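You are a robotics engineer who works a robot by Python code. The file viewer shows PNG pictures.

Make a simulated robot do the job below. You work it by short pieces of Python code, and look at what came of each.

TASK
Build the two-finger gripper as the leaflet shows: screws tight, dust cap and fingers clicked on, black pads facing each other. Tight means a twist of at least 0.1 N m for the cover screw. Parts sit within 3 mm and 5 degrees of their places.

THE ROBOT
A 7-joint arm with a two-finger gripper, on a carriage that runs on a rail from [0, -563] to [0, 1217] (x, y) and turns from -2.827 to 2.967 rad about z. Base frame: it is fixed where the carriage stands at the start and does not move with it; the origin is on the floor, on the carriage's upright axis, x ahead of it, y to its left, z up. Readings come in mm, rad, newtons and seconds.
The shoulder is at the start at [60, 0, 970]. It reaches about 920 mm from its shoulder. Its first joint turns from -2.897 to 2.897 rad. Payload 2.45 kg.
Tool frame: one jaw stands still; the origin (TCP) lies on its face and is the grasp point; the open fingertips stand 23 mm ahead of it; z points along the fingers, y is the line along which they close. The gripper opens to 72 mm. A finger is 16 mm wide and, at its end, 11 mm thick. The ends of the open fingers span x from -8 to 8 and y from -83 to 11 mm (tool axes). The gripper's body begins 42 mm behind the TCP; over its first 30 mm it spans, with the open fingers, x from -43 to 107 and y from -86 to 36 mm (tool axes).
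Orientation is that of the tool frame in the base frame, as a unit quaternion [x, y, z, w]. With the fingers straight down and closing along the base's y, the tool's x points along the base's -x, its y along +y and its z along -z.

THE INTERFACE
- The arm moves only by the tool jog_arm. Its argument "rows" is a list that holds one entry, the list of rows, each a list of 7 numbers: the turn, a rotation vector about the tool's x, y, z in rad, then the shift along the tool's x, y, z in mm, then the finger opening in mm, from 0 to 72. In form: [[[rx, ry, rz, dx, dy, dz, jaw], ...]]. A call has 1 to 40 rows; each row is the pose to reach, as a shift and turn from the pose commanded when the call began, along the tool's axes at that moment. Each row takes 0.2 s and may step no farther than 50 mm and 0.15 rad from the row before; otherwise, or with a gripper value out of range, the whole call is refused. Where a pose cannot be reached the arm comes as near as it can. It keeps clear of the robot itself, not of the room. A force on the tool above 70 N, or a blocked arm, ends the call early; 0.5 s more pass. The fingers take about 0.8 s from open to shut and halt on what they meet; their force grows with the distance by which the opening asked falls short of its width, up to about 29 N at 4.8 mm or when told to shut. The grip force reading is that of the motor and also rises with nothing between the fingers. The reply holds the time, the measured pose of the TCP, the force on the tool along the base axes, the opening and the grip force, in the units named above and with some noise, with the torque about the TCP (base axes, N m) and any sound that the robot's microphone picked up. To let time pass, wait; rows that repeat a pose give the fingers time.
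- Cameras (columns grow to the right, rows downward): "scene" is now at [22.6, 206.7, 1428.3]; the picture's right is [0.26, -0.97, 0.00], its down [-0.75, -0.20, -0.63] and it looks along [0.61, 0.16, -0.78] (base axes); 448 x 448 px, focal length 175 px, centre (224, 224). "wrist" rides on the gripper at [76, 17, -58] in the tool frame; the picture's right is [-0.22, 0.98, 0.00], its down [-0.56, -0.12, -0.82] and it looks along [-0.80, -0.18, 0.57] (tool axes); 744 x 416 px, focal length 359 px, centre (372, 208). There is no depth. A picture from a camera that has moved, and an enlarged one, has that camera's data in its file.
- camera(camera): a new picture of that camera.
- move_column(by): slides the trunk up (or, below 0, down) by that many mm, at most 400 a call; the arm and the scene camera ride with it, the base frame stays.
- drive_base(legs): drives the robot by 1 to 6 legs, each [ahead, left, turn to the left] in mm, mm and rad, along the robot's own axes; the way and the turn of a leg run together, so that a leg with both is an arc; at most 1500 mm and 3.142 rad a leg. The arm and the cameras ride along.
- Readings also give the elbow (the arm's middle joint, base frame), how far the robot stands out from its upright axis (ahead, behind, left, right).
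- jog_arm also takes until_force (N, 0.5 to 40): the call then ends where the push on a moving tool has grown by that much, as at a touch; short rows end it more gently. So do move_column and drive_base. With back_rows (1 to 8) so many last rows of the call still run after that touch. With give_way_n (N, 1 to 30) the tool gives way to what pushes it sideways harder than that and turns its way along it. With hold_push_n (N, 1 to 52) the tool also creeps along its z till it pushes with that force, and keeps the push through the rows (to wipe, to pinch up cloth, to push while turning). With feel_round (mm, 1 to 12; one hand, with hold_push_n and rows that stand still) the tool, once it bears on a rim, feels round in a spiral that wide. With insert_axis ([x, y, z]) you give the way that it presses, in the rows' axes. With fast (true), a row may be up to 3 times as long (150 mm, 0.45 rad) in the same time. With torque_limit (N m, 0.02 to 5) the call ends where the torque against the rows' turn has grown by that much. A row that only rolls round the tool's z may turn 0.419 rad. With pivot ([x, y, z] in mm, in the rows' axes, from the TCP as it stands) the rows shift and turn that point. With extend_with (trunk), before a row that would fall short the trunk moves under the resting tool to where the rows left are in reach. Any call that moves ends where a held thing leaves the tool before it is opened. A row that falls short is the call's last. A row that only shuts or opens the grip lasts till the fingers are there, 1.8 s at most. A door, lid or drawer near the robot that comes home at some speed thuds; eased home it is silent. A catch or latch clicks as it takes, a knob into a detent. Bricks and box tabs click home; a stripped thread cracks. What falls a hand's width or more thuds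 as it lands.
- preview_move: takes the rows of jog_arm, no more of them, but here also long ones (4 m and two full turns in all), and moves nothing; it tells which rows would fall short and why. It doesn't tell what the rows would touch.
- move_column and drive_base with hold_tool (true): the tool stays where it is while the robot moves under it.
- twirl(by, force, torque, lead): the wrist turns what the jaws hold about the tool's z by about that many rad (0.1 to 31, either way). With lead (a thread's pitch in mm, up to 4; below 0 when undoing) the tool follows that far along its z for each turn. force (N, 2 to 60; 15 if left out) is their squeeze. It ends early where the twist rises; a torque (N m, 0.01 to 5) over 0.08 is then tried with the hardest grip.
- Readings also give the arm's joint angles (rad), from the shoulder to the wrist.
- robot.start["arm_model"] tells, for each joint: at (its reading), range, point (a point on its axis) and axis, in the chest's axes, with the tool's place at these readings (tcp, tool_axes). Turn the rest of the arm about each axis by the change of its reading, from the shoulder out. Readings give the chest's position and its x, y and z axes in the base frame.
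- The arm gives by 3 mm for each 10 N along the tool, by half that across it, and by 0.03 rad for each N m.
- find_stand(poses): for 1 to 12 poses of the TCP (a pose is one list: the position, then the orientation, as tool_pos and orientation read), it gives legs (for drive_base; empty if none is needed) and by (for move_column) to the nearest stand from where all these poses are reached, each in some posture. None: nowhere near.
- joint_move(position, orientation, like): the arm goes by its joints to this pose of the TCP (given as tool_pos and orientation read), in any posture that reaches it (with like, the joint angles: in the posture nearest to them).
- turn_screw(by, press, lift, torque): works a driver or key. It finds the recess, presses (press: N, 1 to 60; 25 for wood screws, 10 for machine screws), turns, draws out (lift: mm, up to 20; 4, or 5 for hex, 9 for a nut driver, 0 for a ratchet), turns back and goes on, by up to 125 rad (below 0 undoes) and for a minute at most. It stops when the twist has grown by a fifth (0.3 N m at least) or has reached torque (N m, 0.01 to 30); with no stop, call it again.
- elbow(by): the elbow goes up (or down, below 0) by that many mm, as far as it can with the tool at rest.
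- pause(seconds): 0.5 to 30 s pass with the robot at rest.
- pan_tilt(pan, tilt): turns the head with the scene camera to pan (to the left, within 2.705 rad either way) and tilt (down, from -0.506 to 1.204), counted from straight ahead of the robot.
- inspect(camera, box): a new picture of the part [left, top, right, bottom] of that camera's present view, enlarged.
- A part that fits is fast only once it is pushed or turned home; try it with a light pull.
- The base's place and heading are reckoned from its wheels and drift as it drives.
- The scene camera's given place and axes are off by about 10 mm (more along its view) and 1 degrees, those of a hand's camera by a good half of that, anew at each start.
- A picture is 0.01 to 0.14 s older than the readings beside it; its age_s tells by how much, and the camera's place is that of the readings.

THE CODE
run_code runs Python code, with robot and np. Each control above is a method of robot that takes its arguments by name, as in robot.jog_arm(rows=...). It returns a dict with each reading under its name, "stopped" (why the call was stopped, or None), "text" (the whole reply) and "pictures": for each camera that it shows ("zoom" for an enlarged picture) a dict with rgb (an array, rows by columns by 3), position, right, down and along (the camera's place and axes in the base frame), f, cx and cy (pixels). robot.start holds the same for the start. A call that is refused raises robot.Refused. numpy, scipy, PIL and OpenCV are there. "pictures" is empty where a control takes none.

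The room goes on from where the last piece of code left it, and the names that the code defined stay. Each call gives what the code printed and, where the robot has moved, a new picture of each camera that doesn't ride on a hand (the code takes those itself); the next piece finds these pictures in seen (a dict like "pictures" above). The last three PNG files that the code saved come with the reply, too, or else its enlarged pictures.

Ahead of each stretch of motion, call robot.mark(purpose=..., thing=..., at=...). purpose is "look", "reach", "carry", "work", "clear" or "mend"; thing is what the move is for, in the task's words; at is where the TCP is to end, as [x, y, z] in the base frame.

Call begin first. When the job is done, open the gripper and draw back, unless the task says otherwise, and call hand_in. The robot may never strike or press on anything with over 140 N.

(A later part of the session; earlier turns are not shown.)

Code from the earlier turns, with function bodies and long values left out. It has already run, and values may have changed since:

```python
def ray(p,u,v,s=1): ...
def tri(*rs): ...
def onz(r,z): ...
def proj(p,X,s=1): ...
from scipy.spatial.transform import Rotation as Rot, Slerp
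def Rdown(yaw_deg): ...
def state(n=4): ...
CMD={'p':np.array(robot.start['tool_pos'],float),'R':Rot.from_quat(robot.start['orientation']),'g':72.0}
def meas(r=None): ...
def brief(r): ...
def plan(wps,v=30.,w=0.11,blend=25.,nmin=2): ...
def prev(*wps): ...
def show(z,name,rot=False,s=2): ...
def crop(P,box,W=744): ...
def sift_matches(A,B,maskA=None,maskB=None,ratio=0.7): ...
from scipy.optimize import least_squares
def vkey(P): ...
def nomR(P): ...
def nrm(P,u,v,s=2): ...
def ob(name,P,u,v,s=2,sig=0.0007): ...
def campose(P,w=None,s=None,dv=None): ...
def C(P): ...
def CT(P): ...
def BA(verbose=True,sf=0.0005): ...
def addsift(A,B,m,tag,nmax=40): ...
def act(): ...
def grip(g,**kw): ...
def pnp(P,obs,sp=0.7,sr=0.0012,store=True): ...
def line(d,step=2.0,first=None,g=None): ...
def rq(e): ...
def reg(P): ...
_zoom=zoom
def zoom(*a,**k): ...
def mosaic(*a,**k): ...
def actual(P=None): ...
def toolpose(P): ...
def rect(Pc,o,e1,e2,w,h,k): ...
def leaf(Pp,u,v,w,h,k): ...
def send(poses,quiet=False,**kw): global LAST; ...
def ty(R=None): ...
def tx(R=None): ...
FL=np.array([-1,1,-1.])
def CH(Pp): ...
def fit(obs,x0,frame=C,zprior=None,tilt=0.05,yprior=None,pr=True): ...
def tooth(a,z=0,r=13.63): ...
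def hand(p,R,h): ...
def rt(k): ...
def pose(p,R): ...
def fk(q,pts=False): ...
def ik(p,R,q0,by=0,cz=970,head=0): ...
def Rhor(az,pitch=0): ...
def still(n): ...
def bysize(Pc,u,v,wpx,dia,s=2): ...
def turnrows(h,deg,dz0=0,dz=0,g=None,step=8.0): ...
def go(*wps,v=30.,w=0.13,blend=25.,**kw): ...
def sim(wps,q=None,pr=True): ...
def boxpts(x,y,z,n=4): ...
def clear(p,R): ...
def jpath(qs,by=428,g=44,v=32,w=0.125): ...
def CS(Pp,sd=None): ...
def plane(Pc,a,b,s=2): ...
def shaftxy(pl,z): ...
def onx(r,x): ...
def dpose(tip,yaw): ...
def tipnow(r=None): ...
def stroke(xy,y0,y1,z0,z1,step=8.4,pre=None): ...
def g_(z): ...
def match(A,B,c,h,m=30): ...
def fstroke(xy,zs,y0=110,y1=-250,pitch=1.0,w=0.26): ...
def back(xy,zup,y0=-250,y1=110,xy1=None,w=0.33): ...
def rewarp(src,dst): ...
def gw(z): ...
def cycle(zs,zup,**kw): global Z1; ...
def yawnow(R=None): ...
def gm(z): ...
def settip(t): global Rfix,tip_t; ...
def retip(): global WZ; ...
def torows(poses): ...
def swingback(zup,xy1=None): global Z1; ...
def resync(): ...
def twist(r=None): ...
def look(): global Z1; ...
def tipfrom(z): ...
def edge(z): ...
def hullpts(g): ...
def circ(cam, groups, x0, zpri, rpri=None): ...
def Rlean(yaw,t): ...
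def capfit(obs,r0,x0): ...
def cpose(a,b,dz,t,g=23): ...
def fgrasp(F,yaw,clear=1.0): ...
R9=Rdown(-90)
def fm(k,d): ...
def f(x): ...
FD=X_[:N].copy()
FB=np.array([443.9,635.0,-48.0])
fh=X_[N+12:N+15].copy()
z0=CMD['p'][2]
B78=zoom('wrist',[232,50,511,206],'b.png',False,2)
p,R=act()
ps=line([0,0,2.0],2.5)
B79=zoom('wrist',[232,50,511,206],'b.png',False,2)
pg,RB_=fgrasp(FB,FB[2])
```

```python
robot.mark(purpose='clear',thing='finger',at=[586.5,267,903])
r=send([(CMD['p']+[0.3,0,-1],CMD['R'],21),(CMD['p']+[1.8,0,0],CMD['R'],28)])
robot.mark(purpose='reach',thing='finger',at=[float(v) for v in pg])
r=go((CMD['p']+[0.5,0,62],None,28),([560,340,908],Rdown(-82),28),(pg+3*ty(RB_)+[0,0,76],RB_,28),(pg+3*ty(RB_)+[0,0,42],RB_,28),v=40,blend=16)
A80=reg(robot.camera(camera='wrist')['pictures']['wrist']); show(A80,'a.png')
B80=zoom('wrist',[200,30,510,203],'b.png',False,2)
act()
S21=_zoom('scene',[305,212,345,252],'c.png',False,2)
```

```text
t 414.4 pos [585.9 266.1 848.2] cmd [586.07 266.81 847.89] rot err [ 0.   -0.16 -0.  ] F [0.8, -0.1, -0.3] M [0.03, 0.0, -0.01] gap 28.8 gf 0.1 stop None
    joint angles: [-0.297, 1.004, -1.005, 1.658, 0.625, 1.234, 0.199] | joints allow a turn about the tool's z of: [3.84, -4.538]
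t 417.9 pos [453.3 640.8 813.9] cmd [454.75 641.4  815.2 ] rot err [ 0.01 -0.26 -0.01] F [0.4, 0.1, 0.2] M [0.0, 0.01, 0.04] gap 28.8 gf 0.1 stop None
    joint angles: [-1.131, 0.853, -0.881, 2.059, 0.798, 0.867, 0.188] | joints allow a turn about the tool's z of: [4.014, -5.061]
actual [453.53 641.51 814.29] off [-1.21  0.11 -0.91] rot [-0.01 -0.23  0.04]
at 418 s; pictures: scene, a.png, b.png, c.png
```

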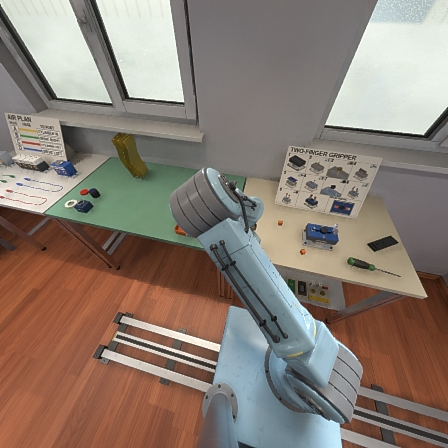

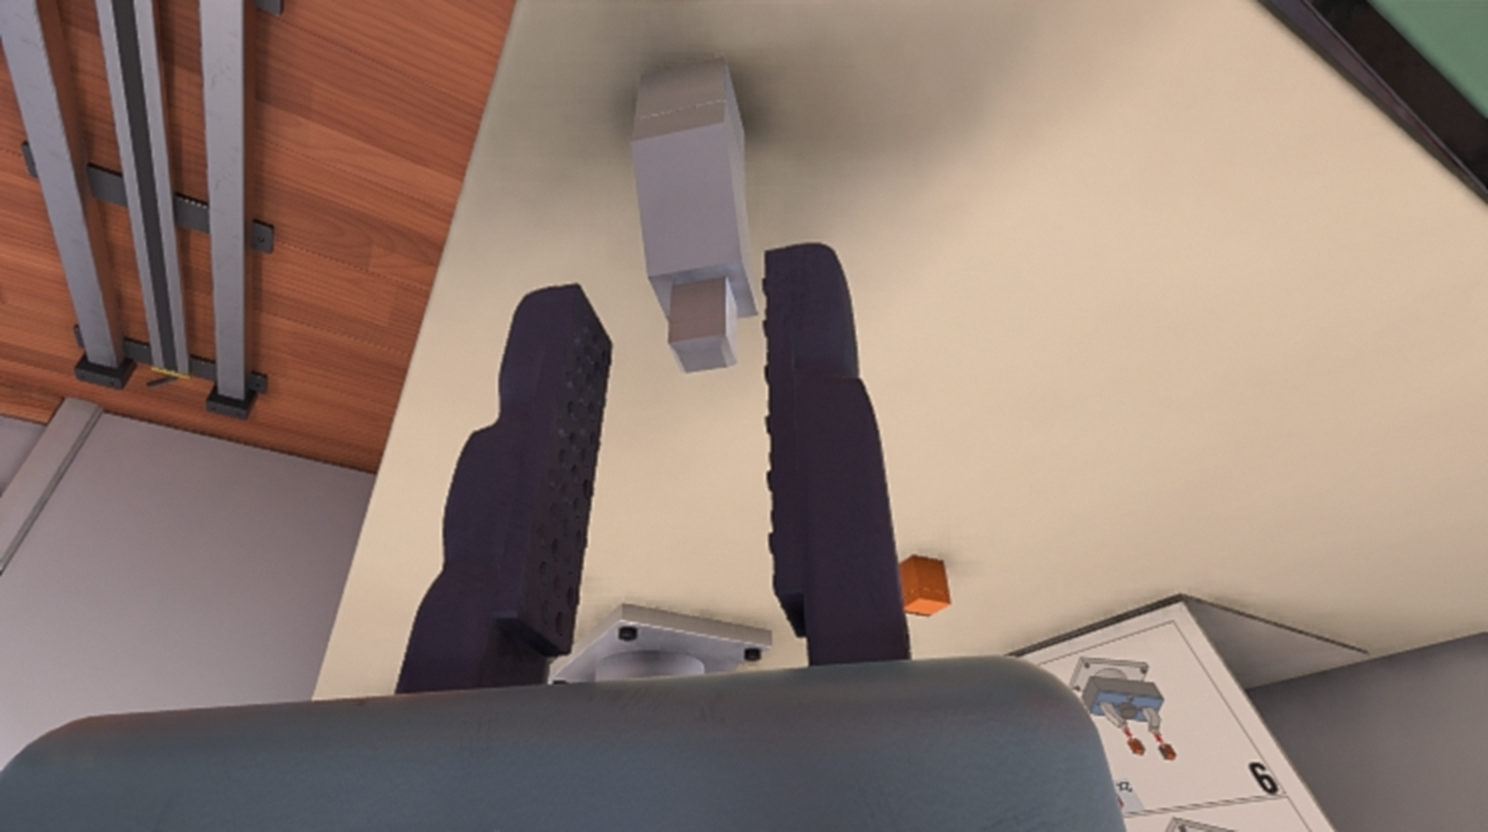

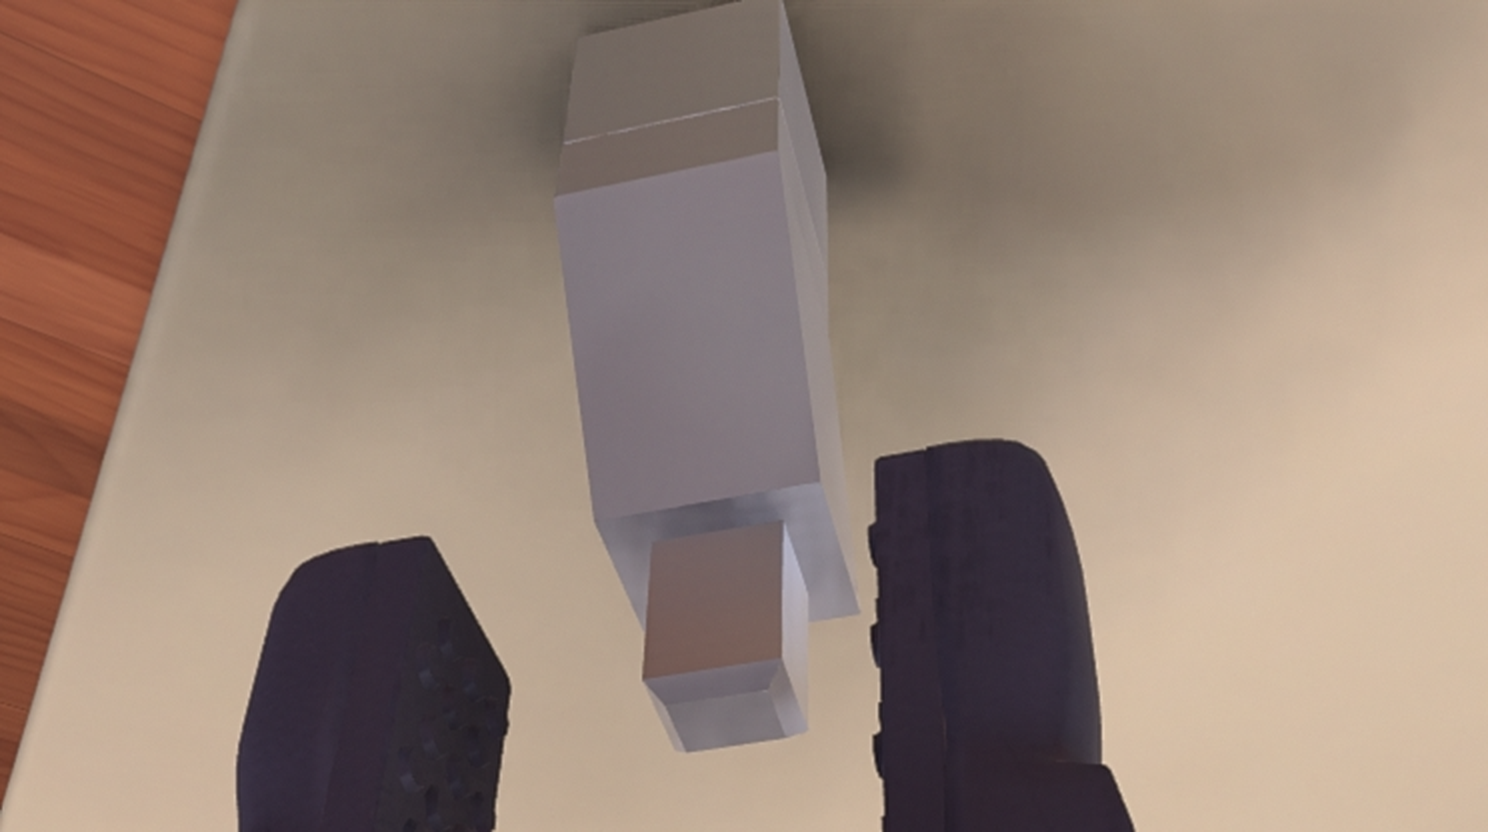

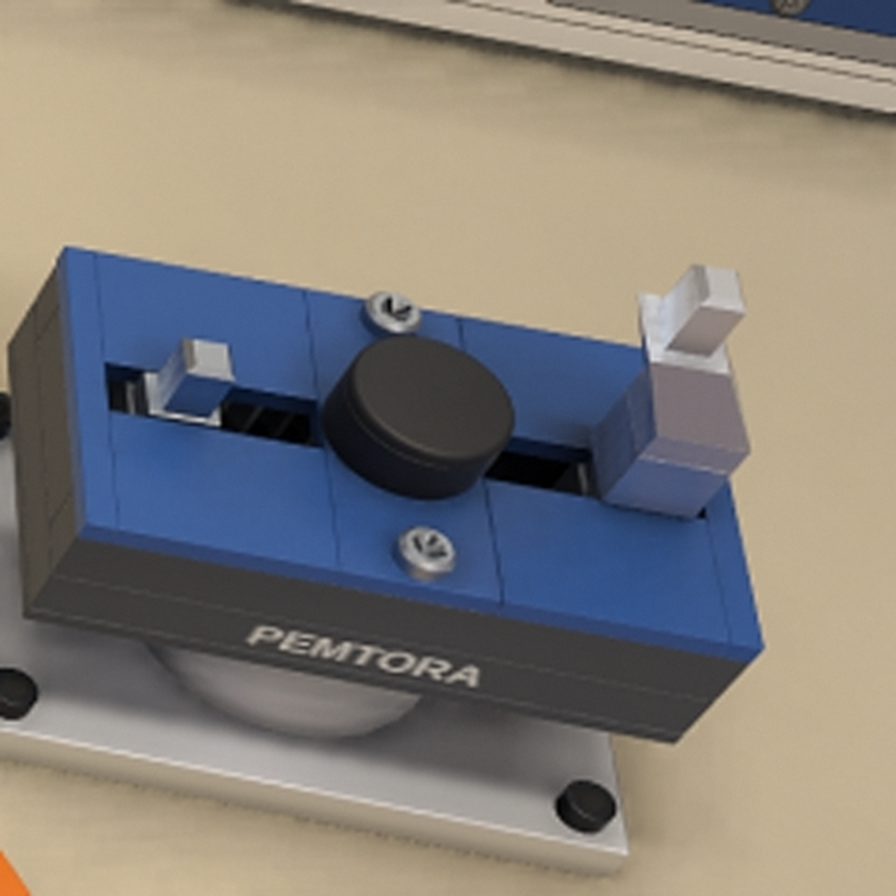

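```python
ob=[(fm(k,FD),B80,u,v) for k,u,v in [(('b',-1,-1),578,37),(('m',-1,-1),564,144),(('m',-1,1),779,98),(('k',-1,-1),556,198),(('k',-1,1),778,151),(('s',-1,-1),595,521),(('s',-1,1),819,483),(('s',1,1),860,613),(('u',-1,-1),652,543),(('u',-1,1),783,520),(('c',-1,-1),643,680),(('c',-1,1),781,658),(('c',1,1),808,730),(('t',-1,-1),665,705),(('t',-1,1),769,689),(('t',1,1),787,737),(('t',1,-1),686,752)]]
x=fit(ob,[444,635,740.2,-48],zprior=(740.2,1)); p,R=actual(A80)
pg,Rg_=fgrasp([x[0],x[1],x[3]],x[3],0.8); pg[2]+=x[2]-740.2; d=pg-p; dy=(Rg_*R.inv()).as_rotvec(degrees=True)[2]; print(d,dy)
assert np.linalg.norm(d[:2])<7 and abs(dy)<4
RB_=Rot.from_euler('z',dy,degrees=True)*CMD['R']; pc=CMD['p']+d
r=go((pc+[0,0,20]+1.0*ty(RB_),RB_,28),(pc,RB_,28),v=18,blend=8)
r=grip(12)
B81=zoom('wrist',[170,80,542,288],'b.png',False,2)
act()
```

```text
fit [441.53 634.98 740.35 -47.86   0.     0.01] sd [0.07 0.13 0.15 0.19 0.05 0.05] res [0.74 0.18 0.46 0.23 0.71 0.63 1.57 0.55 0.88 0.26 0.36 0.14 0.33 0.11 0.96 0.91 0.81]
[ -3.55  -2.24 -40.94] 0.1001917835788663
t 419.1 pos [450.7 639.4 774.6] cmd [451.2  639.16 774.26] rot err [-0.14 -0.31 -0.11] F [-0.5, -0.7, -0.4] M [-0.01, -0.03, 0.01] gap 28.8 gf 0.1 stop None
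    joint angles: [-1.082, 0.915, -0.801, 2.073, 0.929, 0.784, 0.124] | joints allow a turn about the tool's z of: [4.014, -5.061]
t 420.3 pos [450.4 639.4 774.4] cmd [451.2  639.16 774.26] rot err [-0.14 -0.31 -0.11] F [0.8, -0.1, 0.1] M [-0.05, 0.0, 0.03] gap 16.4 gf 28.7 stop None
    mean force: [-0.03, -0.07, -0.19] | joint angles: [-1.082, 0.915, -0.799, 2.073, 0.929, 0.784, 0.124] | joints allow a turn about the tool's z of: [4.014, -5.061]
actual [450.66 640.18 773.84] off [-0.54  1.02 -0.42] rot [-0.11 -0.31 -0.08]
at 420 s; pictures: scene, b.png
```

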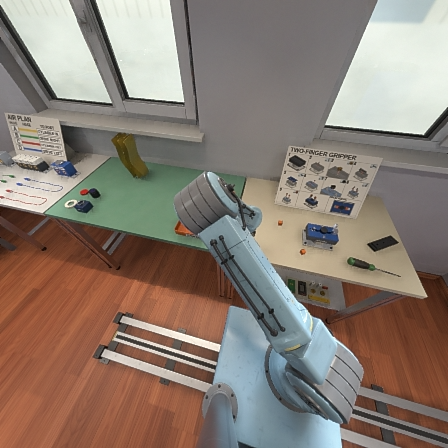

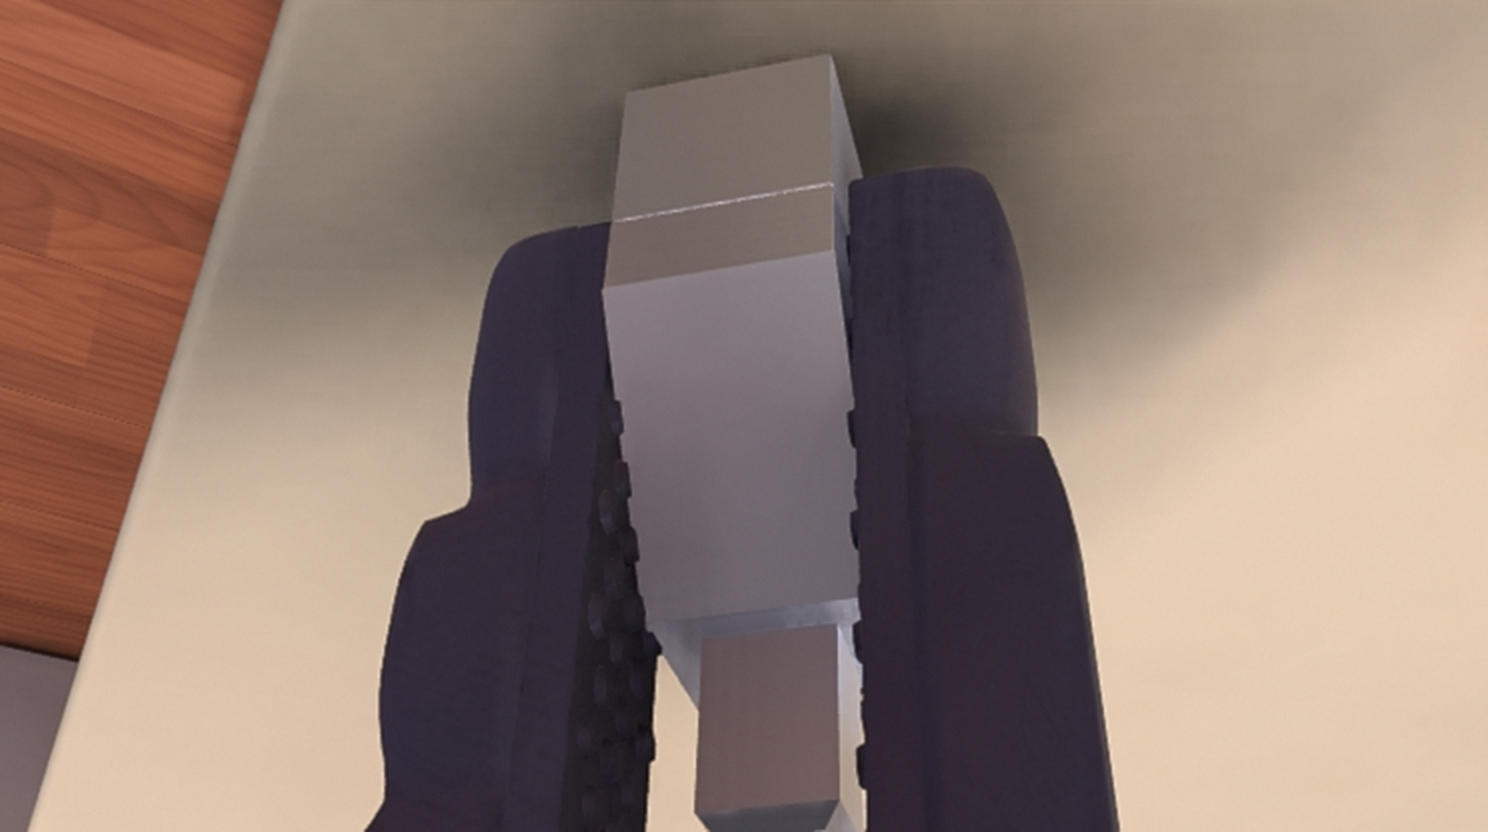

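```python
ob=[(fm(k,FD),B81,u,v) for k,u,v in [(('b',-1,-1),626,93),(('b',-1,1),830,54),(('m',-1,-1),612,222),(('m',-1,1),833,183),(('k',-1,-1),603,289),(('k',-1,1),835,250),(('s',-1,-1),647,623),(('u',-1,-1),702,640),(('u',-1,1),837,625),(('c',-1,-1),695,813),(('c',-1,1),840,800)]]
xh=fit(ob,[-2.5,-8.3,-33,0],frame=CH,zprior=(-33,1),tilt=0.3); fh=xh[:3]
POSTB=np.array([575.2,348.6,825.9])
ph=POSTB+[0,0,11.5]-R9.apply(fh*FL)+[0.5,-0.3,0]
robot.mark(purpose='carry',thing='finger',at=[float(v) for v in ph+[0,0,-25]])
r=go((CMD['p']+[0,0,35],None,None),(ph+[-25,65,12],Rdown(-84),None),(ph+[0,0,10],R9,None),(ph,R9,None),v=36,blend=18)
A82=reg(robot.camera(camera='wrist')['pictures']['wrist']); show(A82,'a.png')
B82=zoom('wrist',[262,30,448,134],'b.png',False,2)
act()
```

```text
fit [ -2.88  -8.27 -33.74   0.19  -0.03  -0.02] sd [0.12 0.09 0.11 0.34 0.16 0.22] res [0.32 0.06 0.48 0.41 1.42 1.12 2.58 0.96 1.22 0.82 0.47]
t 423.4 pos [583.4 344.9 869.8] cmd [583.97 345.42 871.14] rot err [ 0.24 -0.08  0.16] F [1.2, 0.2, 0.2] M [0.01, -0.03, -0.03] gap 16.4 gf 29.0 stop None
    joint angles: [-0.476, 0.944, -1.038, 1.726, 0.597, 1.237, 0.323] | joints allow a turn about the tool's z of: [3.84, -4.712]
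actual [582.75 345.57 869.95] off [-1.22  0.15 -1.2 ] rot [ 0.22 -0.11  0.18]
at 423 s; pictures: scene, a.png, b.png
```

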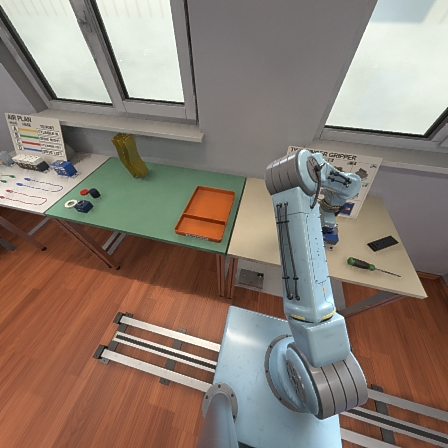

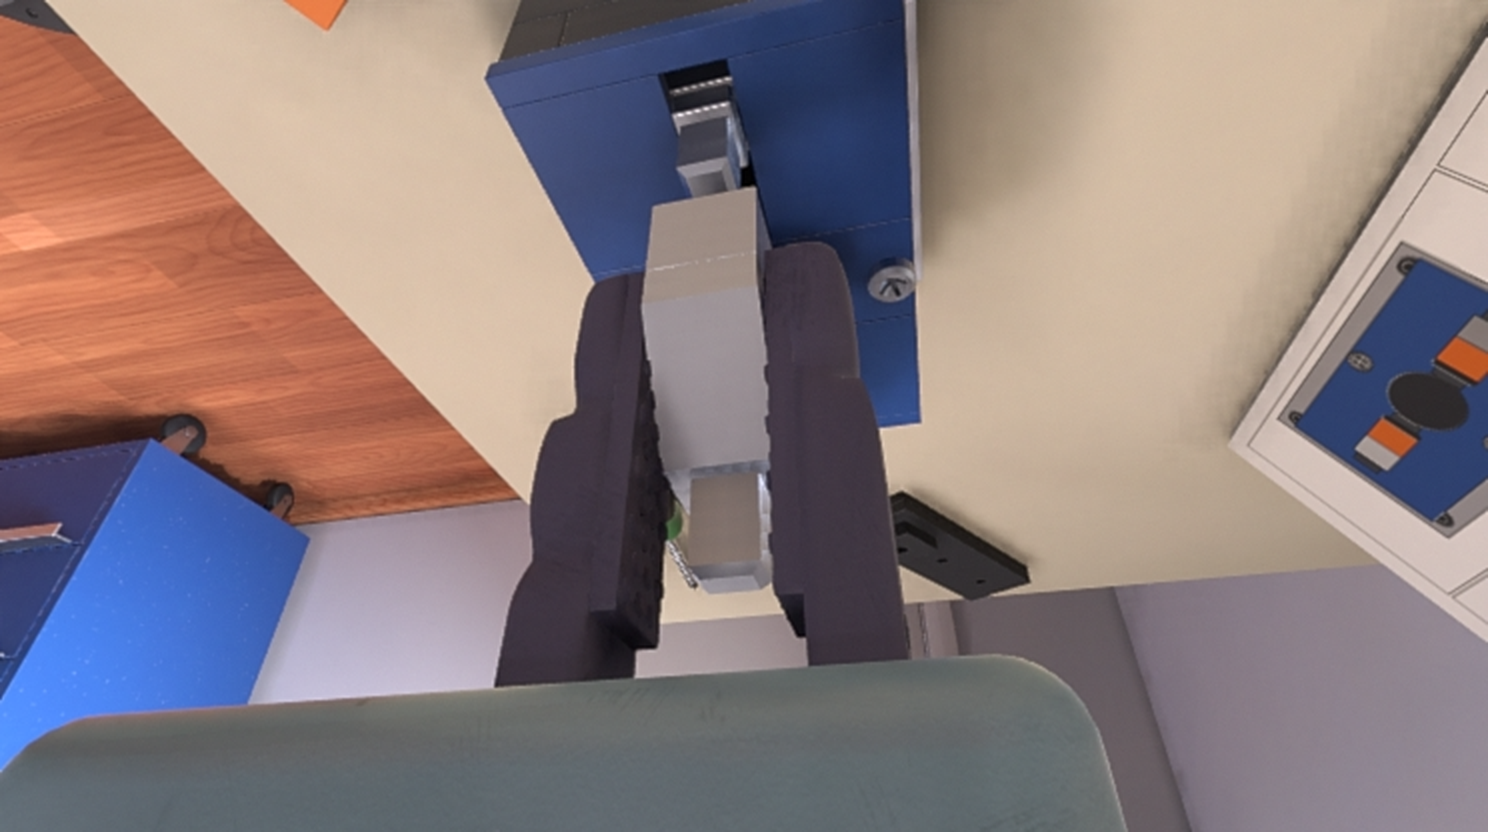

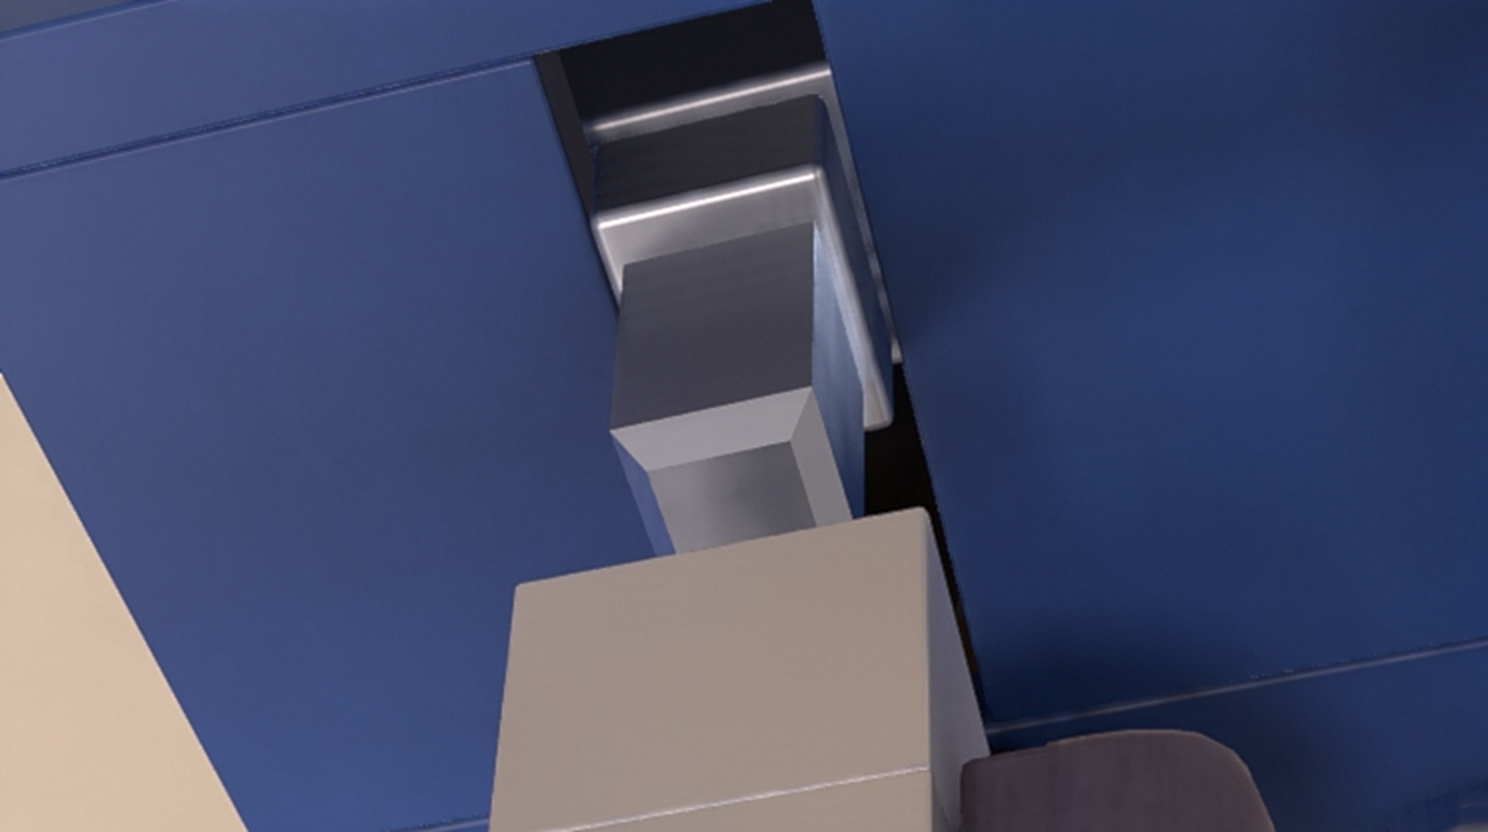

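```python
p,R=actual(A82); cam=C(A82)['position']
q=np.array([onz(ray(C(Pp),u,v,2),809.7) for Pp,u,v in [(A82,486,79),(B82,0,372),(B82,247,831),(A82,904,20),(A82,913,217),(A82,920,422),(B82,535,56),(B82,811,0),(B82,985,718)]]); print(q)
w=q[3:5,0].mean()-q[:3,0].mean(); k=72.15/w; dz=(cam[2]-809.7)*(1-k); print(w,k,dz,'length',q[0,1]-q[5,1])
st=[((-4.5,4.5,-1.55),B82,610,432),((4.5,4.5,-1.55),B82,812,386),((-3.2,3.2,0),B82,648,472),((3.2,3.2,0),B82,790,441),((-4.5,4.5,-14.7),B82,624,266),((4.5,4.5,-14.7),B82,814,221)]
xs=fit(st[:4],[575,348,826,0],zprior=(825.9+dz,0.1)); xs2=fit(st,[575,348,826,0])
print('finger bottom',hand(p,R,fh))
print(proj(CH(B82),fh+[-8.3,-8.34,0],2),proj(CH(B82),fh+[-8.3,8.34,0],2))
```

```text
[[537.84 369.61 809.7 ]
 [537.63 354.64 809.7 ]
 [537.81 324.7  809.7 ]
 [609.53 364.02 809.7 ]
 [609.89 323.12 809.7 ]
 [609.88 247.16 809.7 ]
 [567.39 364.01 809.7 ]
 [579.66 363.82 809.7 ]
 [579.69 323.69 809.7 ]]
71.94900825392187 1.0027935304593607 -0.3385068181279929 length 122.45004760918368
fit [573.42 350.36 825.56   1.95   0.    -0.  ] sd [0.09 0.1  0.1  1.   0.05 0.05] res [0.15 0.06 0.41 0.21]
fit [572.75 348.31 822.64   1.79  -0.01   0.01] sd [0.23 0.68 1.04 0.8  0.05 0.05] res [1.08 1.43 0.36 0.77 1.76 1.12]
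finger bottom [574.54 348.56 836.2 ]
[517.38 584.95] [924.63 508.48]
at 423 s; pictures: none, as the robot has not moved
```

```python
z0=CMD['p'][2]
robot.mark(purpose='work',thing='finger',at=[float(v) for v in CMD['p']+[-1.1,1.7,-25]])
r=send(line([0,0,-21.7],2.7,first=[-1.1,1.7,-4.5]),until_force=9)
print('down',z0-CMD['p'][2])
B83=zoom('wrist',[232,40,511,196],'b.png',False,2); p,R=act(); print(hand(p,R,fh))
```

```text
t 425.8 pos [580.7 346.9 846. ] cmd [582.87 347.12 844.94] rot err [-0.08 -0.08  0.16] F [-0.2, 1.0, 3.5] M [-0.13, 0.07, 0.02] gap 16.4 gf 29.0 stop None
    joint angles: [-0.469, 0.977, -1.012, 1.745, 0.653, 1.187, 0.314] | joints allow a turn about the tool's z of: [3.84, -4.712] | heard: snap
down 26.200000000000045
actual [581.54 347.9  846.18] off [-1.33  0.78  1.24] rot [-0.12 -0.11  0.14]
[573.33 350.69 812.42]
at 426 s; pictures: scene, b.png
```

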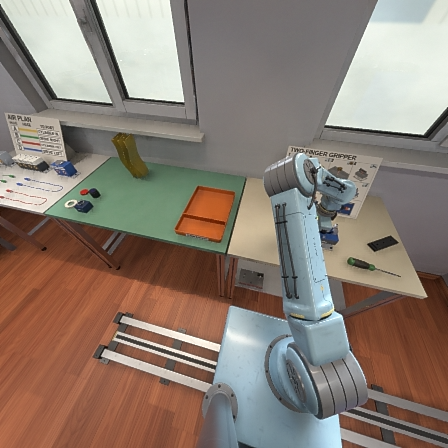

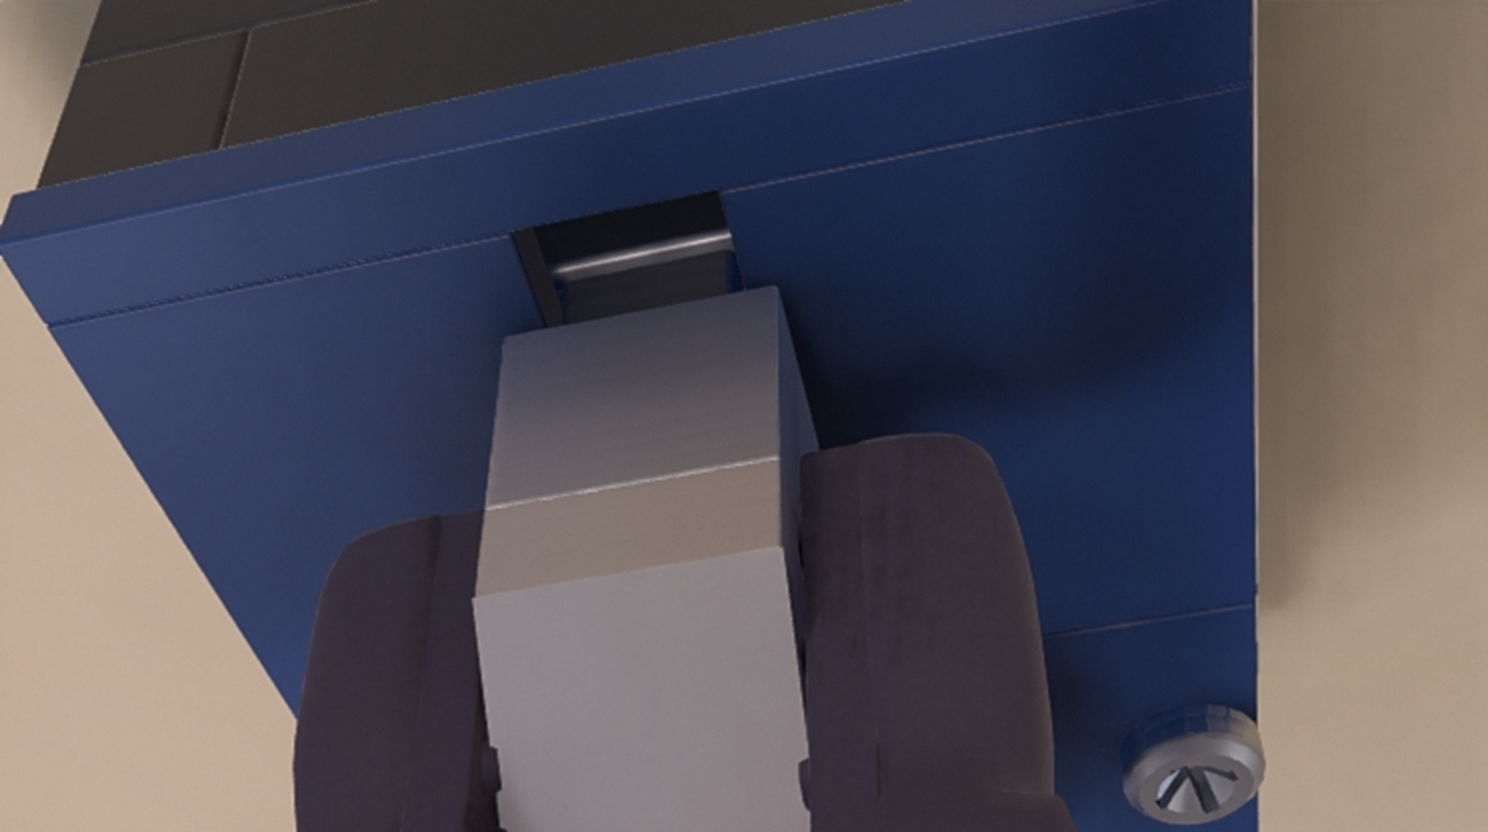

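```python
ps=line([0,0,4.8],2.4); r=send(ps+ps[-1:]*2)
B84=zoom('wrist',[232,40,511,196],'b.png',False,2)
print(match(gw(B83),gw(B84),(1190,760),(60,40)),match(gw(B83),gw(B84),(640,260),(60,22)),match(gw(B83),gw(B84),(640,520),(100,50)))
```

```text
t 426.6 pos [580.7 346.9 846.4] cmd [582.87 347.12 849.74] rot err [ 0.16  0.   -0.  ] F [-0.8, -0.2, -7.9] M [-0.05, 0.07, -0.04] gap 16.4 gf 28.7 stop None
    mean force: [0.15, 0.13, -7.14] | joint angles: [-0.468, 0.976, -1.011, 1.744, 0.649, 1.19, 0.314] | joints allow a turn about the tool's z of: [3.84, -4.712]
(array([ 0.81, -1.2 ]), np.float32(0.9789922)) (array([-0.75,  0.04]), np.float32(0.99754655)) (array([-0.31, -0.05]), np.float32(0.9934658))
at 427 s; pictures: scene, b.png
```

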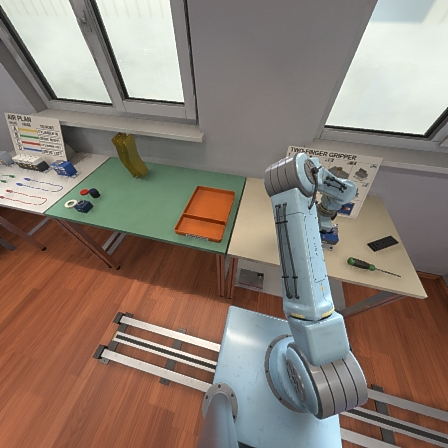

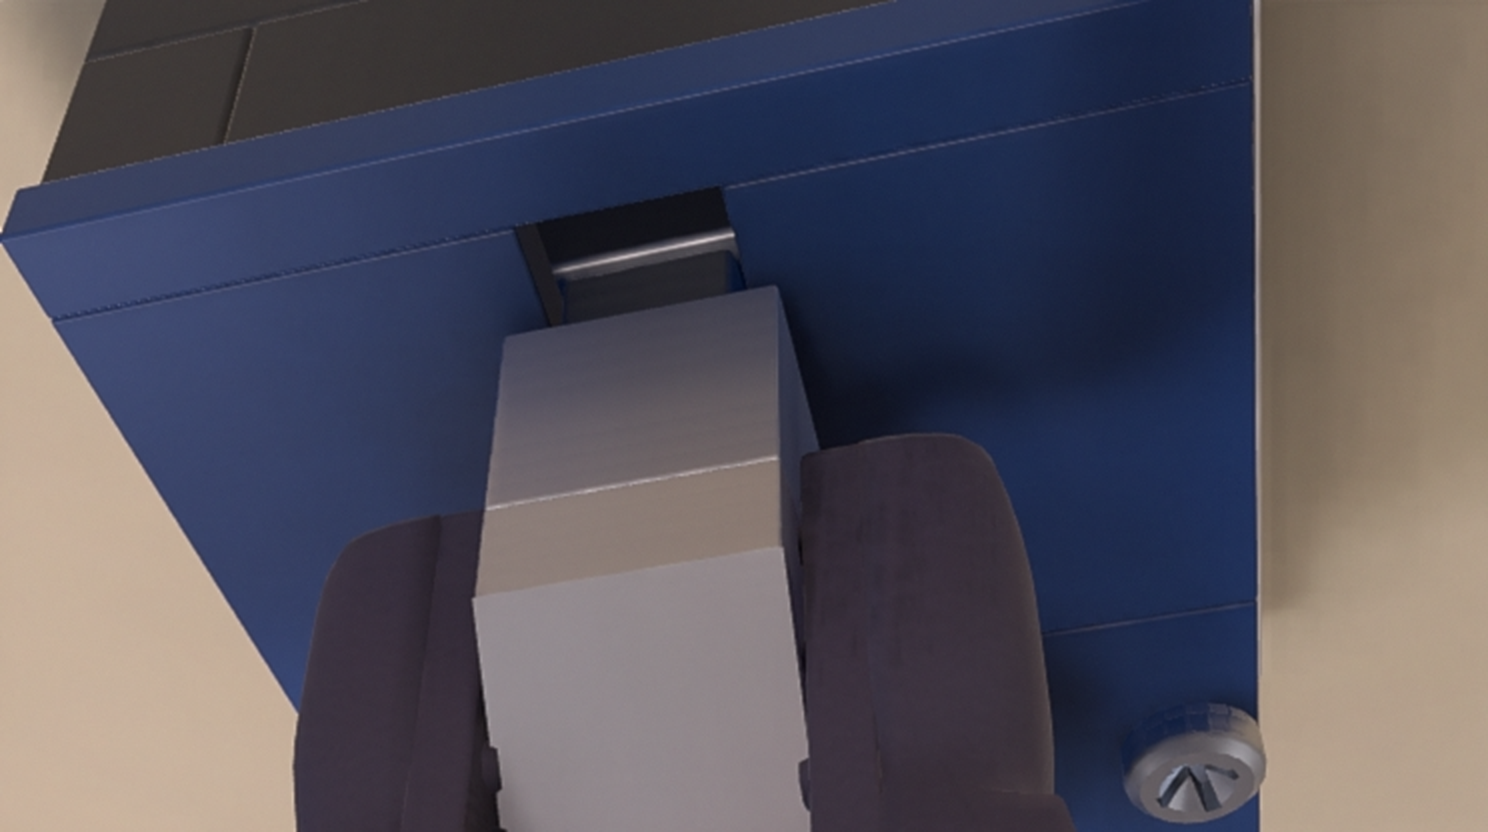

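```python
robot.mark(purpose='clear',thing='finger',at=[585.5,395,866])
r=send([(CMD['p']+[0.3,0,-1],CMD['R'],21),(CMD['p']+[2.2,0,0],CMD['R'],28)])
RP=Rdown(-84); PA=np.array([631.5,482.2,740.2]); pg=PA+[0,0,27.5]+9.2*ty(RP)
robot.mark(purpose='reach',thing='pad',at=[float(v) for v in pg])
r=go((CMD['p']+[0.5,50,16],None,28),(pg+2*ty(RP)+[-4,-8,70],RP,28),(pg+2*ty(RP)+[0,0,32],RP,28),blend=16)
A85=reg(robot.camera(camera='wrist')['pictures']['wrist']); show(A85,'a.png')
B85=zoom('wrist',[262,40,448,144],'b.png',False,2)
act()
```

```text
t 427.6 pos [584.8 346.7 850.7] cmd [585.07 347.12 849.74] rot err [ 0.16  0.   -0.  ] F [-0.6, 0.7, -0.8] M [-0.02, -0.05, 0.03] gap 28.2 gf 0.0 stop None
    joint angles: [-0.476, 0.986, -1.031, 1.731, 0.651, 1.216, 0.305] | joints allow a turn about the tool's z of: [3.84, -4.712]
t 429.8 pos [642.7 482.3 799.5] cmd [642.64 483.37 799.7 ] rot err [-0.16 -0.01 -0.09] F [-0.1, 0.8, 0.1] M [0.0, 0.01, 0.04] gap 28.2 gf 0.1 stop None
    joint angles: [-0.628, 1.138, -0.974, 1.518, 0.688, 1.248, 0.506] | joints allow a turn about the tool's z of: [3.491, -4.712]
actual [642.26 483.15 799.34] off [-0.38 -0.22 -0.36] rot [-0.11  0.01 -0.05]
at 430 s; pictures: scene, a.png, b.png
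```

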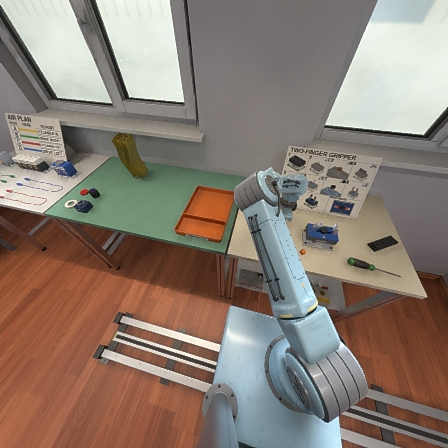

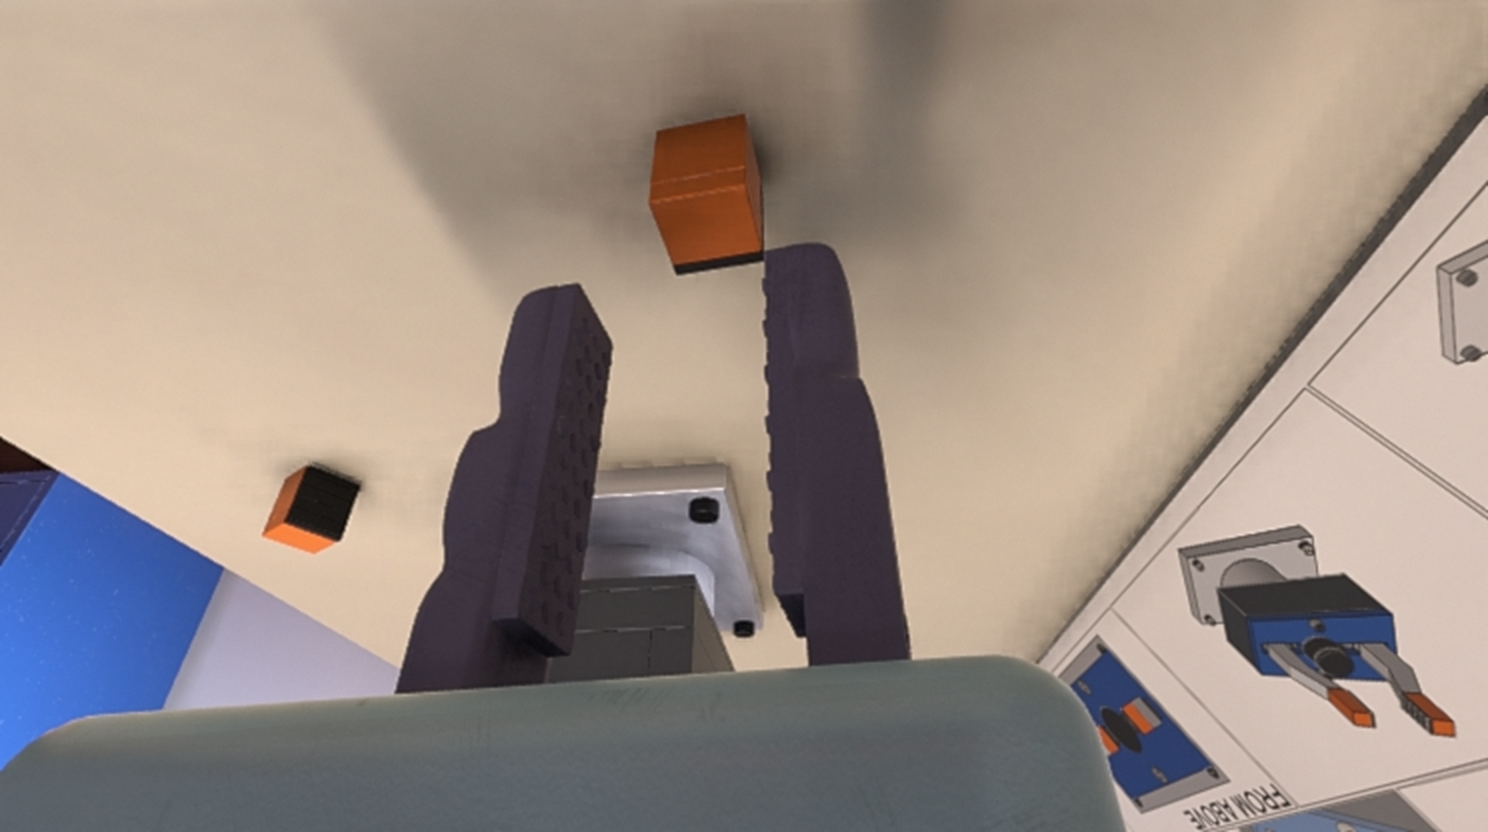

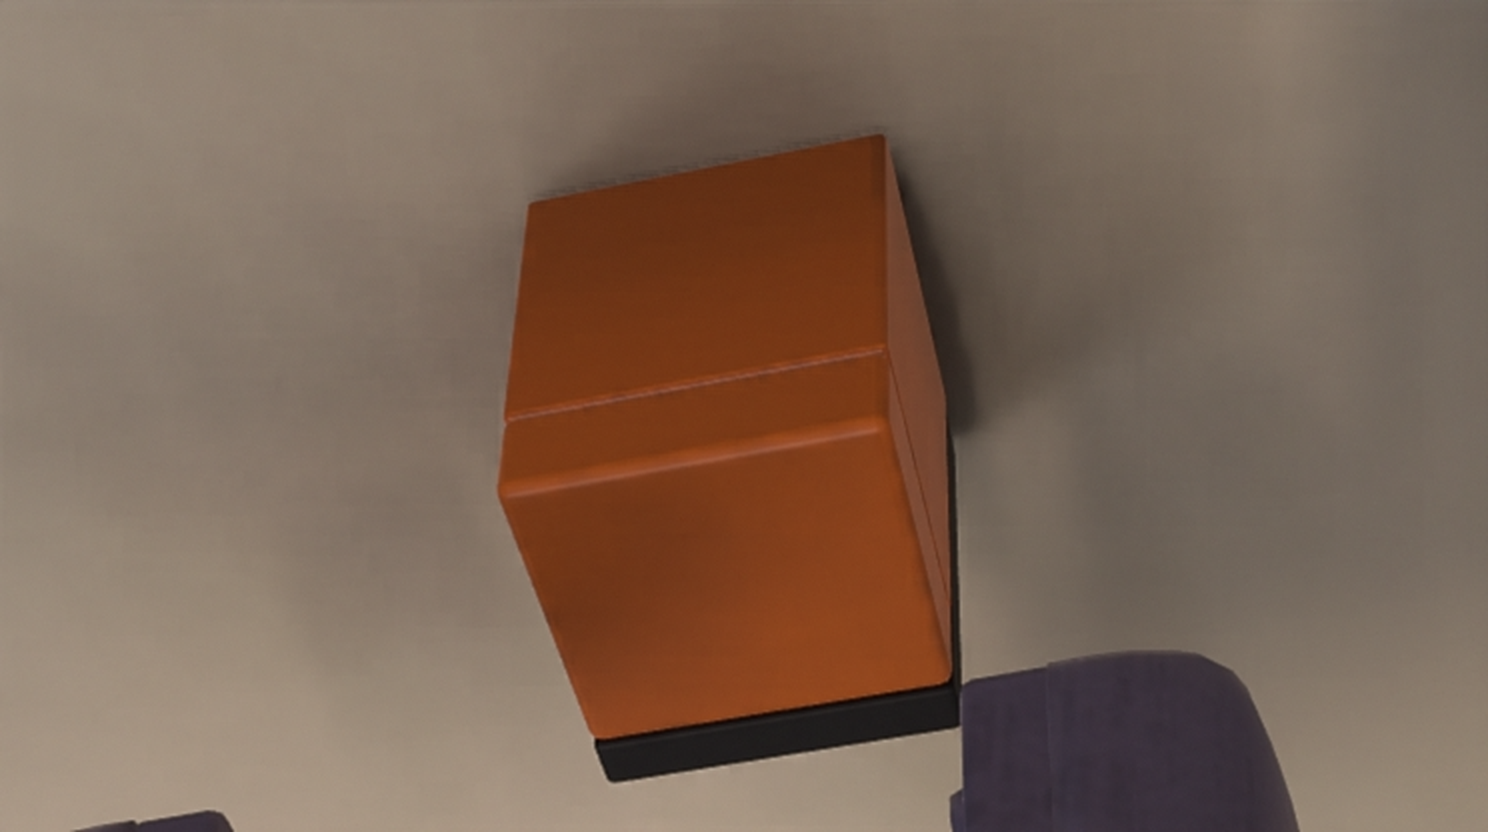

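```python
def pm(i,j,z): return (7.3*i,8.3*j,z)
ob=[(pm(-1,-1,0),B85,529,202),(pm(-1,1,0),B85,886,133),(pm(-1,-1,15),B85,504,424),(pm(-1,1,15),B85,887,349),(pm(-1,-1,19.5),B85,497,497),(pm(-1,1,19.5),B85,886,423),(pm(1,1,19.5),B85,953,683),(pm(1,-1,19.5),B85,595,742)]
x=fit(ob,[631,482,740.2,-84],zprior=(740.2,0.7)); p,R=actual(A85)
Rg_=Rdown(x[3]); pg=x[:3]+[0,0,27.5]+9.1*ty(Rg_); d=pg-p; dy=(Rg_*R.inv()).as_rotvec(degrees=True)[2]; print(d,dy)
assert np.linalg.norm(d[:2])<7 and abs(dy)<4 and abs(x[2]-740.2)<2.5
RP=Rot.from_euler('z',dy,degrees=True)*CMD['R']; pc=CMD['p']+d
r=go((pc+[0,0,16]+0.7*ty(RP),RP,28),(pc,RP,28),v=16,blend=8)
r=grip(12)
B86=zoom('wrist',[262,100,448,204],'b.png',False,2)
act()
```

```text
fit [631.87 483.86 741.98 -84.5    0.04  -0.01] sd [0.07 0.26 0.35 0.27 0.05 0.05] res [3.43 2.82 1.65 0.4  3.36 2.31 0.96 1.09]
[ -1.33   1.59 -29.86] -0.4449275447688291
t 431.1 pos [640.8 483.8 770.6] cmd [641.3  484.96 769.84] rot err [ 0.    0.   -0.13] F [1.1, -0.2, -0.4] M [0.0, -0.03, -0.02] gap 28.2 gf 0.0 stop None
    joint angles: [-0.62, 1.18, -0.948, 1.52, 0.742, 1.203, 0.513] | joints allow a turn about the tool's z of: [3.316, -4.887]
t 432.2 pos [640.8 483.8 770.5] cmd [641.3  484.96 769.84] rot err [ 0.    0.   -0.13] F [-0.2, -0.4, -0.1] M [-0.01, 0.01, 0.01] gap 16.4 gf 28.3 stop None
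    mean force: [-0.06, -0.23, -0.07] | joint angles: [-0.62, 1.18, -0.948, 1.52, 0.742, 1.203, 0.513] | joints allow a turn about the tool's z of: [3.316, -4.887]
actual [641.24 484.86 770.6 ] off [-0.07 -0.1   0.75] rot [-0.   -0.05 -0.06]
at 432 s; pictures: scene, b.png
```

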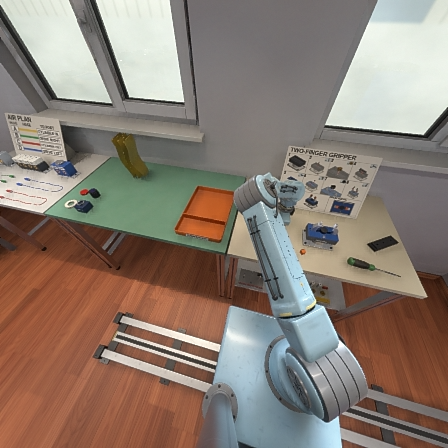

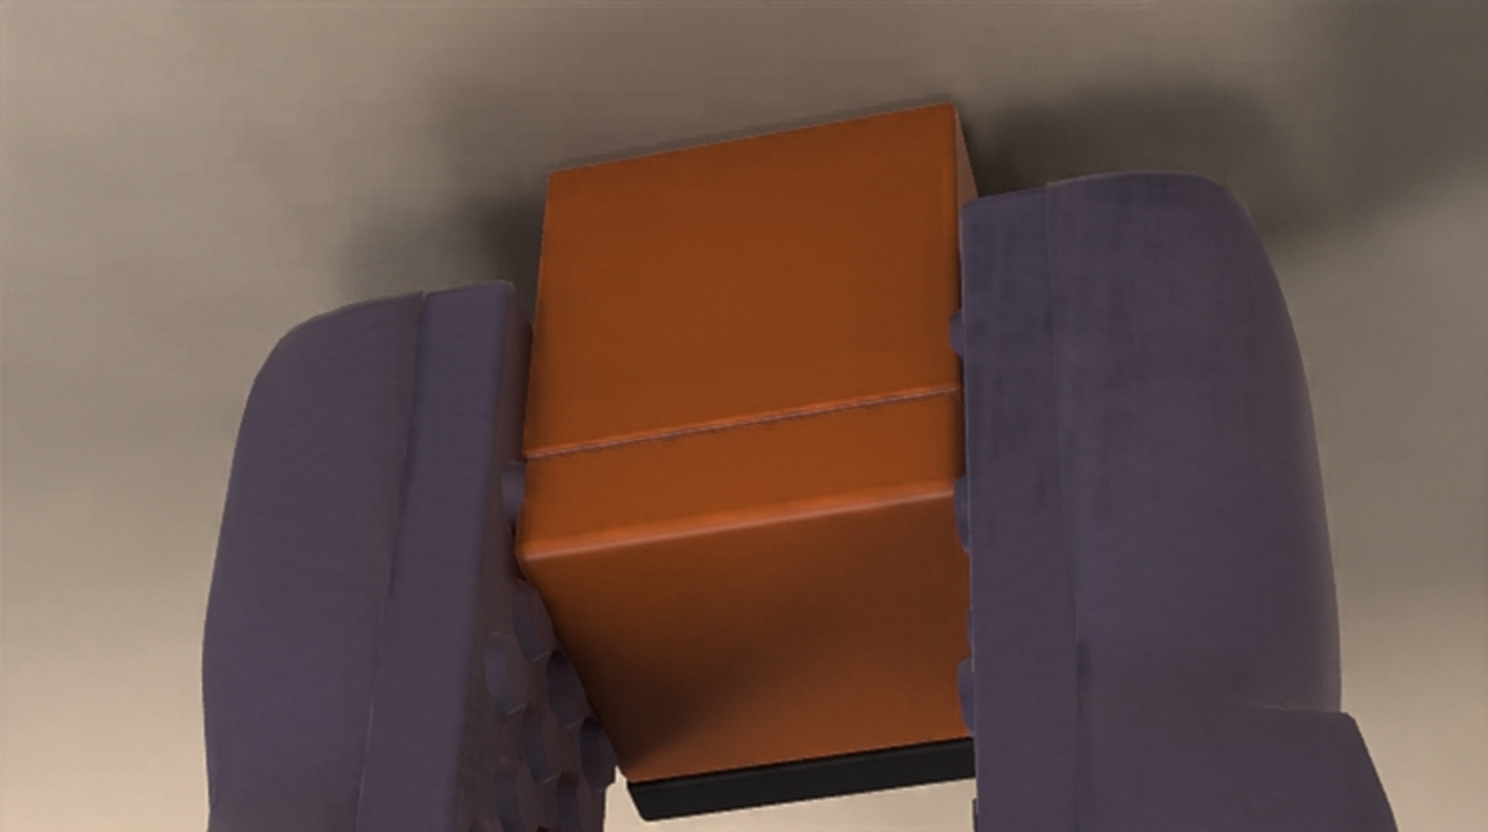

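```python
k1=[((-1,-1,0),B85,529,202),((-1,1,0),B85,886,133),((-1,-1,1),B85,504,424),((-1,1,1),B85,887,349),((-1,-1,2),B85,497,497),((-1,1,2),B85,886,423),((1,1,2),B85,953,683),((1,-1,2),B85,595,742)]
k2=[((-1,-1,0),B86,550,172),((-1,1,0),B86,956,101),((-1,-1,1),B86,523,460),((-1,1,1),B86,961,389),((-1,-1,2),B86,516,558),((1,-1,2),B86,627,785)]
def f(x):
    out=[]
    for ob,q,fr in ((k1,x[2:6],C),(k2,x[6:10],CH)):
        Rq=Rot.from_euler('z',q[3],degrees=True)
        for k,Pp,u,v in ob:
            X=q[:3]+Rq.apply(pm(k[0],k[1],[0,x[0],x[1]][k[2]])); o,d=ray(fr(Pp),u,v,2); out+=list(np.cross(X-o,d))
    return out+[(x[4]-740.2)*0.05,(x[8]+30.3)*0.05,x[9]*0.1]
s=least_squares(f,[15,19.5,631,482,740,-84,0,-8.3,-30,0]); print(s.x,np.sqrt(np.mean(s.fun**2)))
PH=s.x[:2]; padh=s.x[6:9].copy()
STB=np.array([574.6,337.4,868.3])
ph=STB+[0,0,10]-R9.apply(padh*FL)+[0,0.3,0]
robot.mark(purpose='carry',thing='pad',at=[float(v) for v in ph+[0,0,-25]])
r=go((CMD['p']+[0,0,40],None,None),(ph+[14,45,10],R9,None),(ph+[0,0,9],R9,None),(ph,R9,None),v=34,blend=16)
A87=reg(robot.camera(camera='wrist')['pictures']['wrist']); show(A87,'a.png')
B87=zoom('wrist',[232,0,480,139],'b.png',False,2)
act()
```

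```text
[ 15.93  20.55 631.76 483.33 740.48 -84.48   0.48  -8.06 -29.83  -0.21] 0.0807401692552339
t 434.7 pos [581.4 337.7 909.8] cmd [582.66 338.18 908.13] rot err [-0.08  0.08  0.16] F [-0.4, 0.1, -0.4] M [-0.02, 0.03, -0.05] gap 16.4 gf 29.3 stop None
    joint angles: [-0.483, 0.892, -1.084, 1.702, 0.506, 1.309, 0.326] | joints allow a turn about the tool's z of: [3.84, -4.712]
actual [581.05 338.8  908.97] off [-1.61  0.62  0.84] rot [-0.1   0.01  0.21]
at 435 s; pictures: scene, a.png, b.png
```

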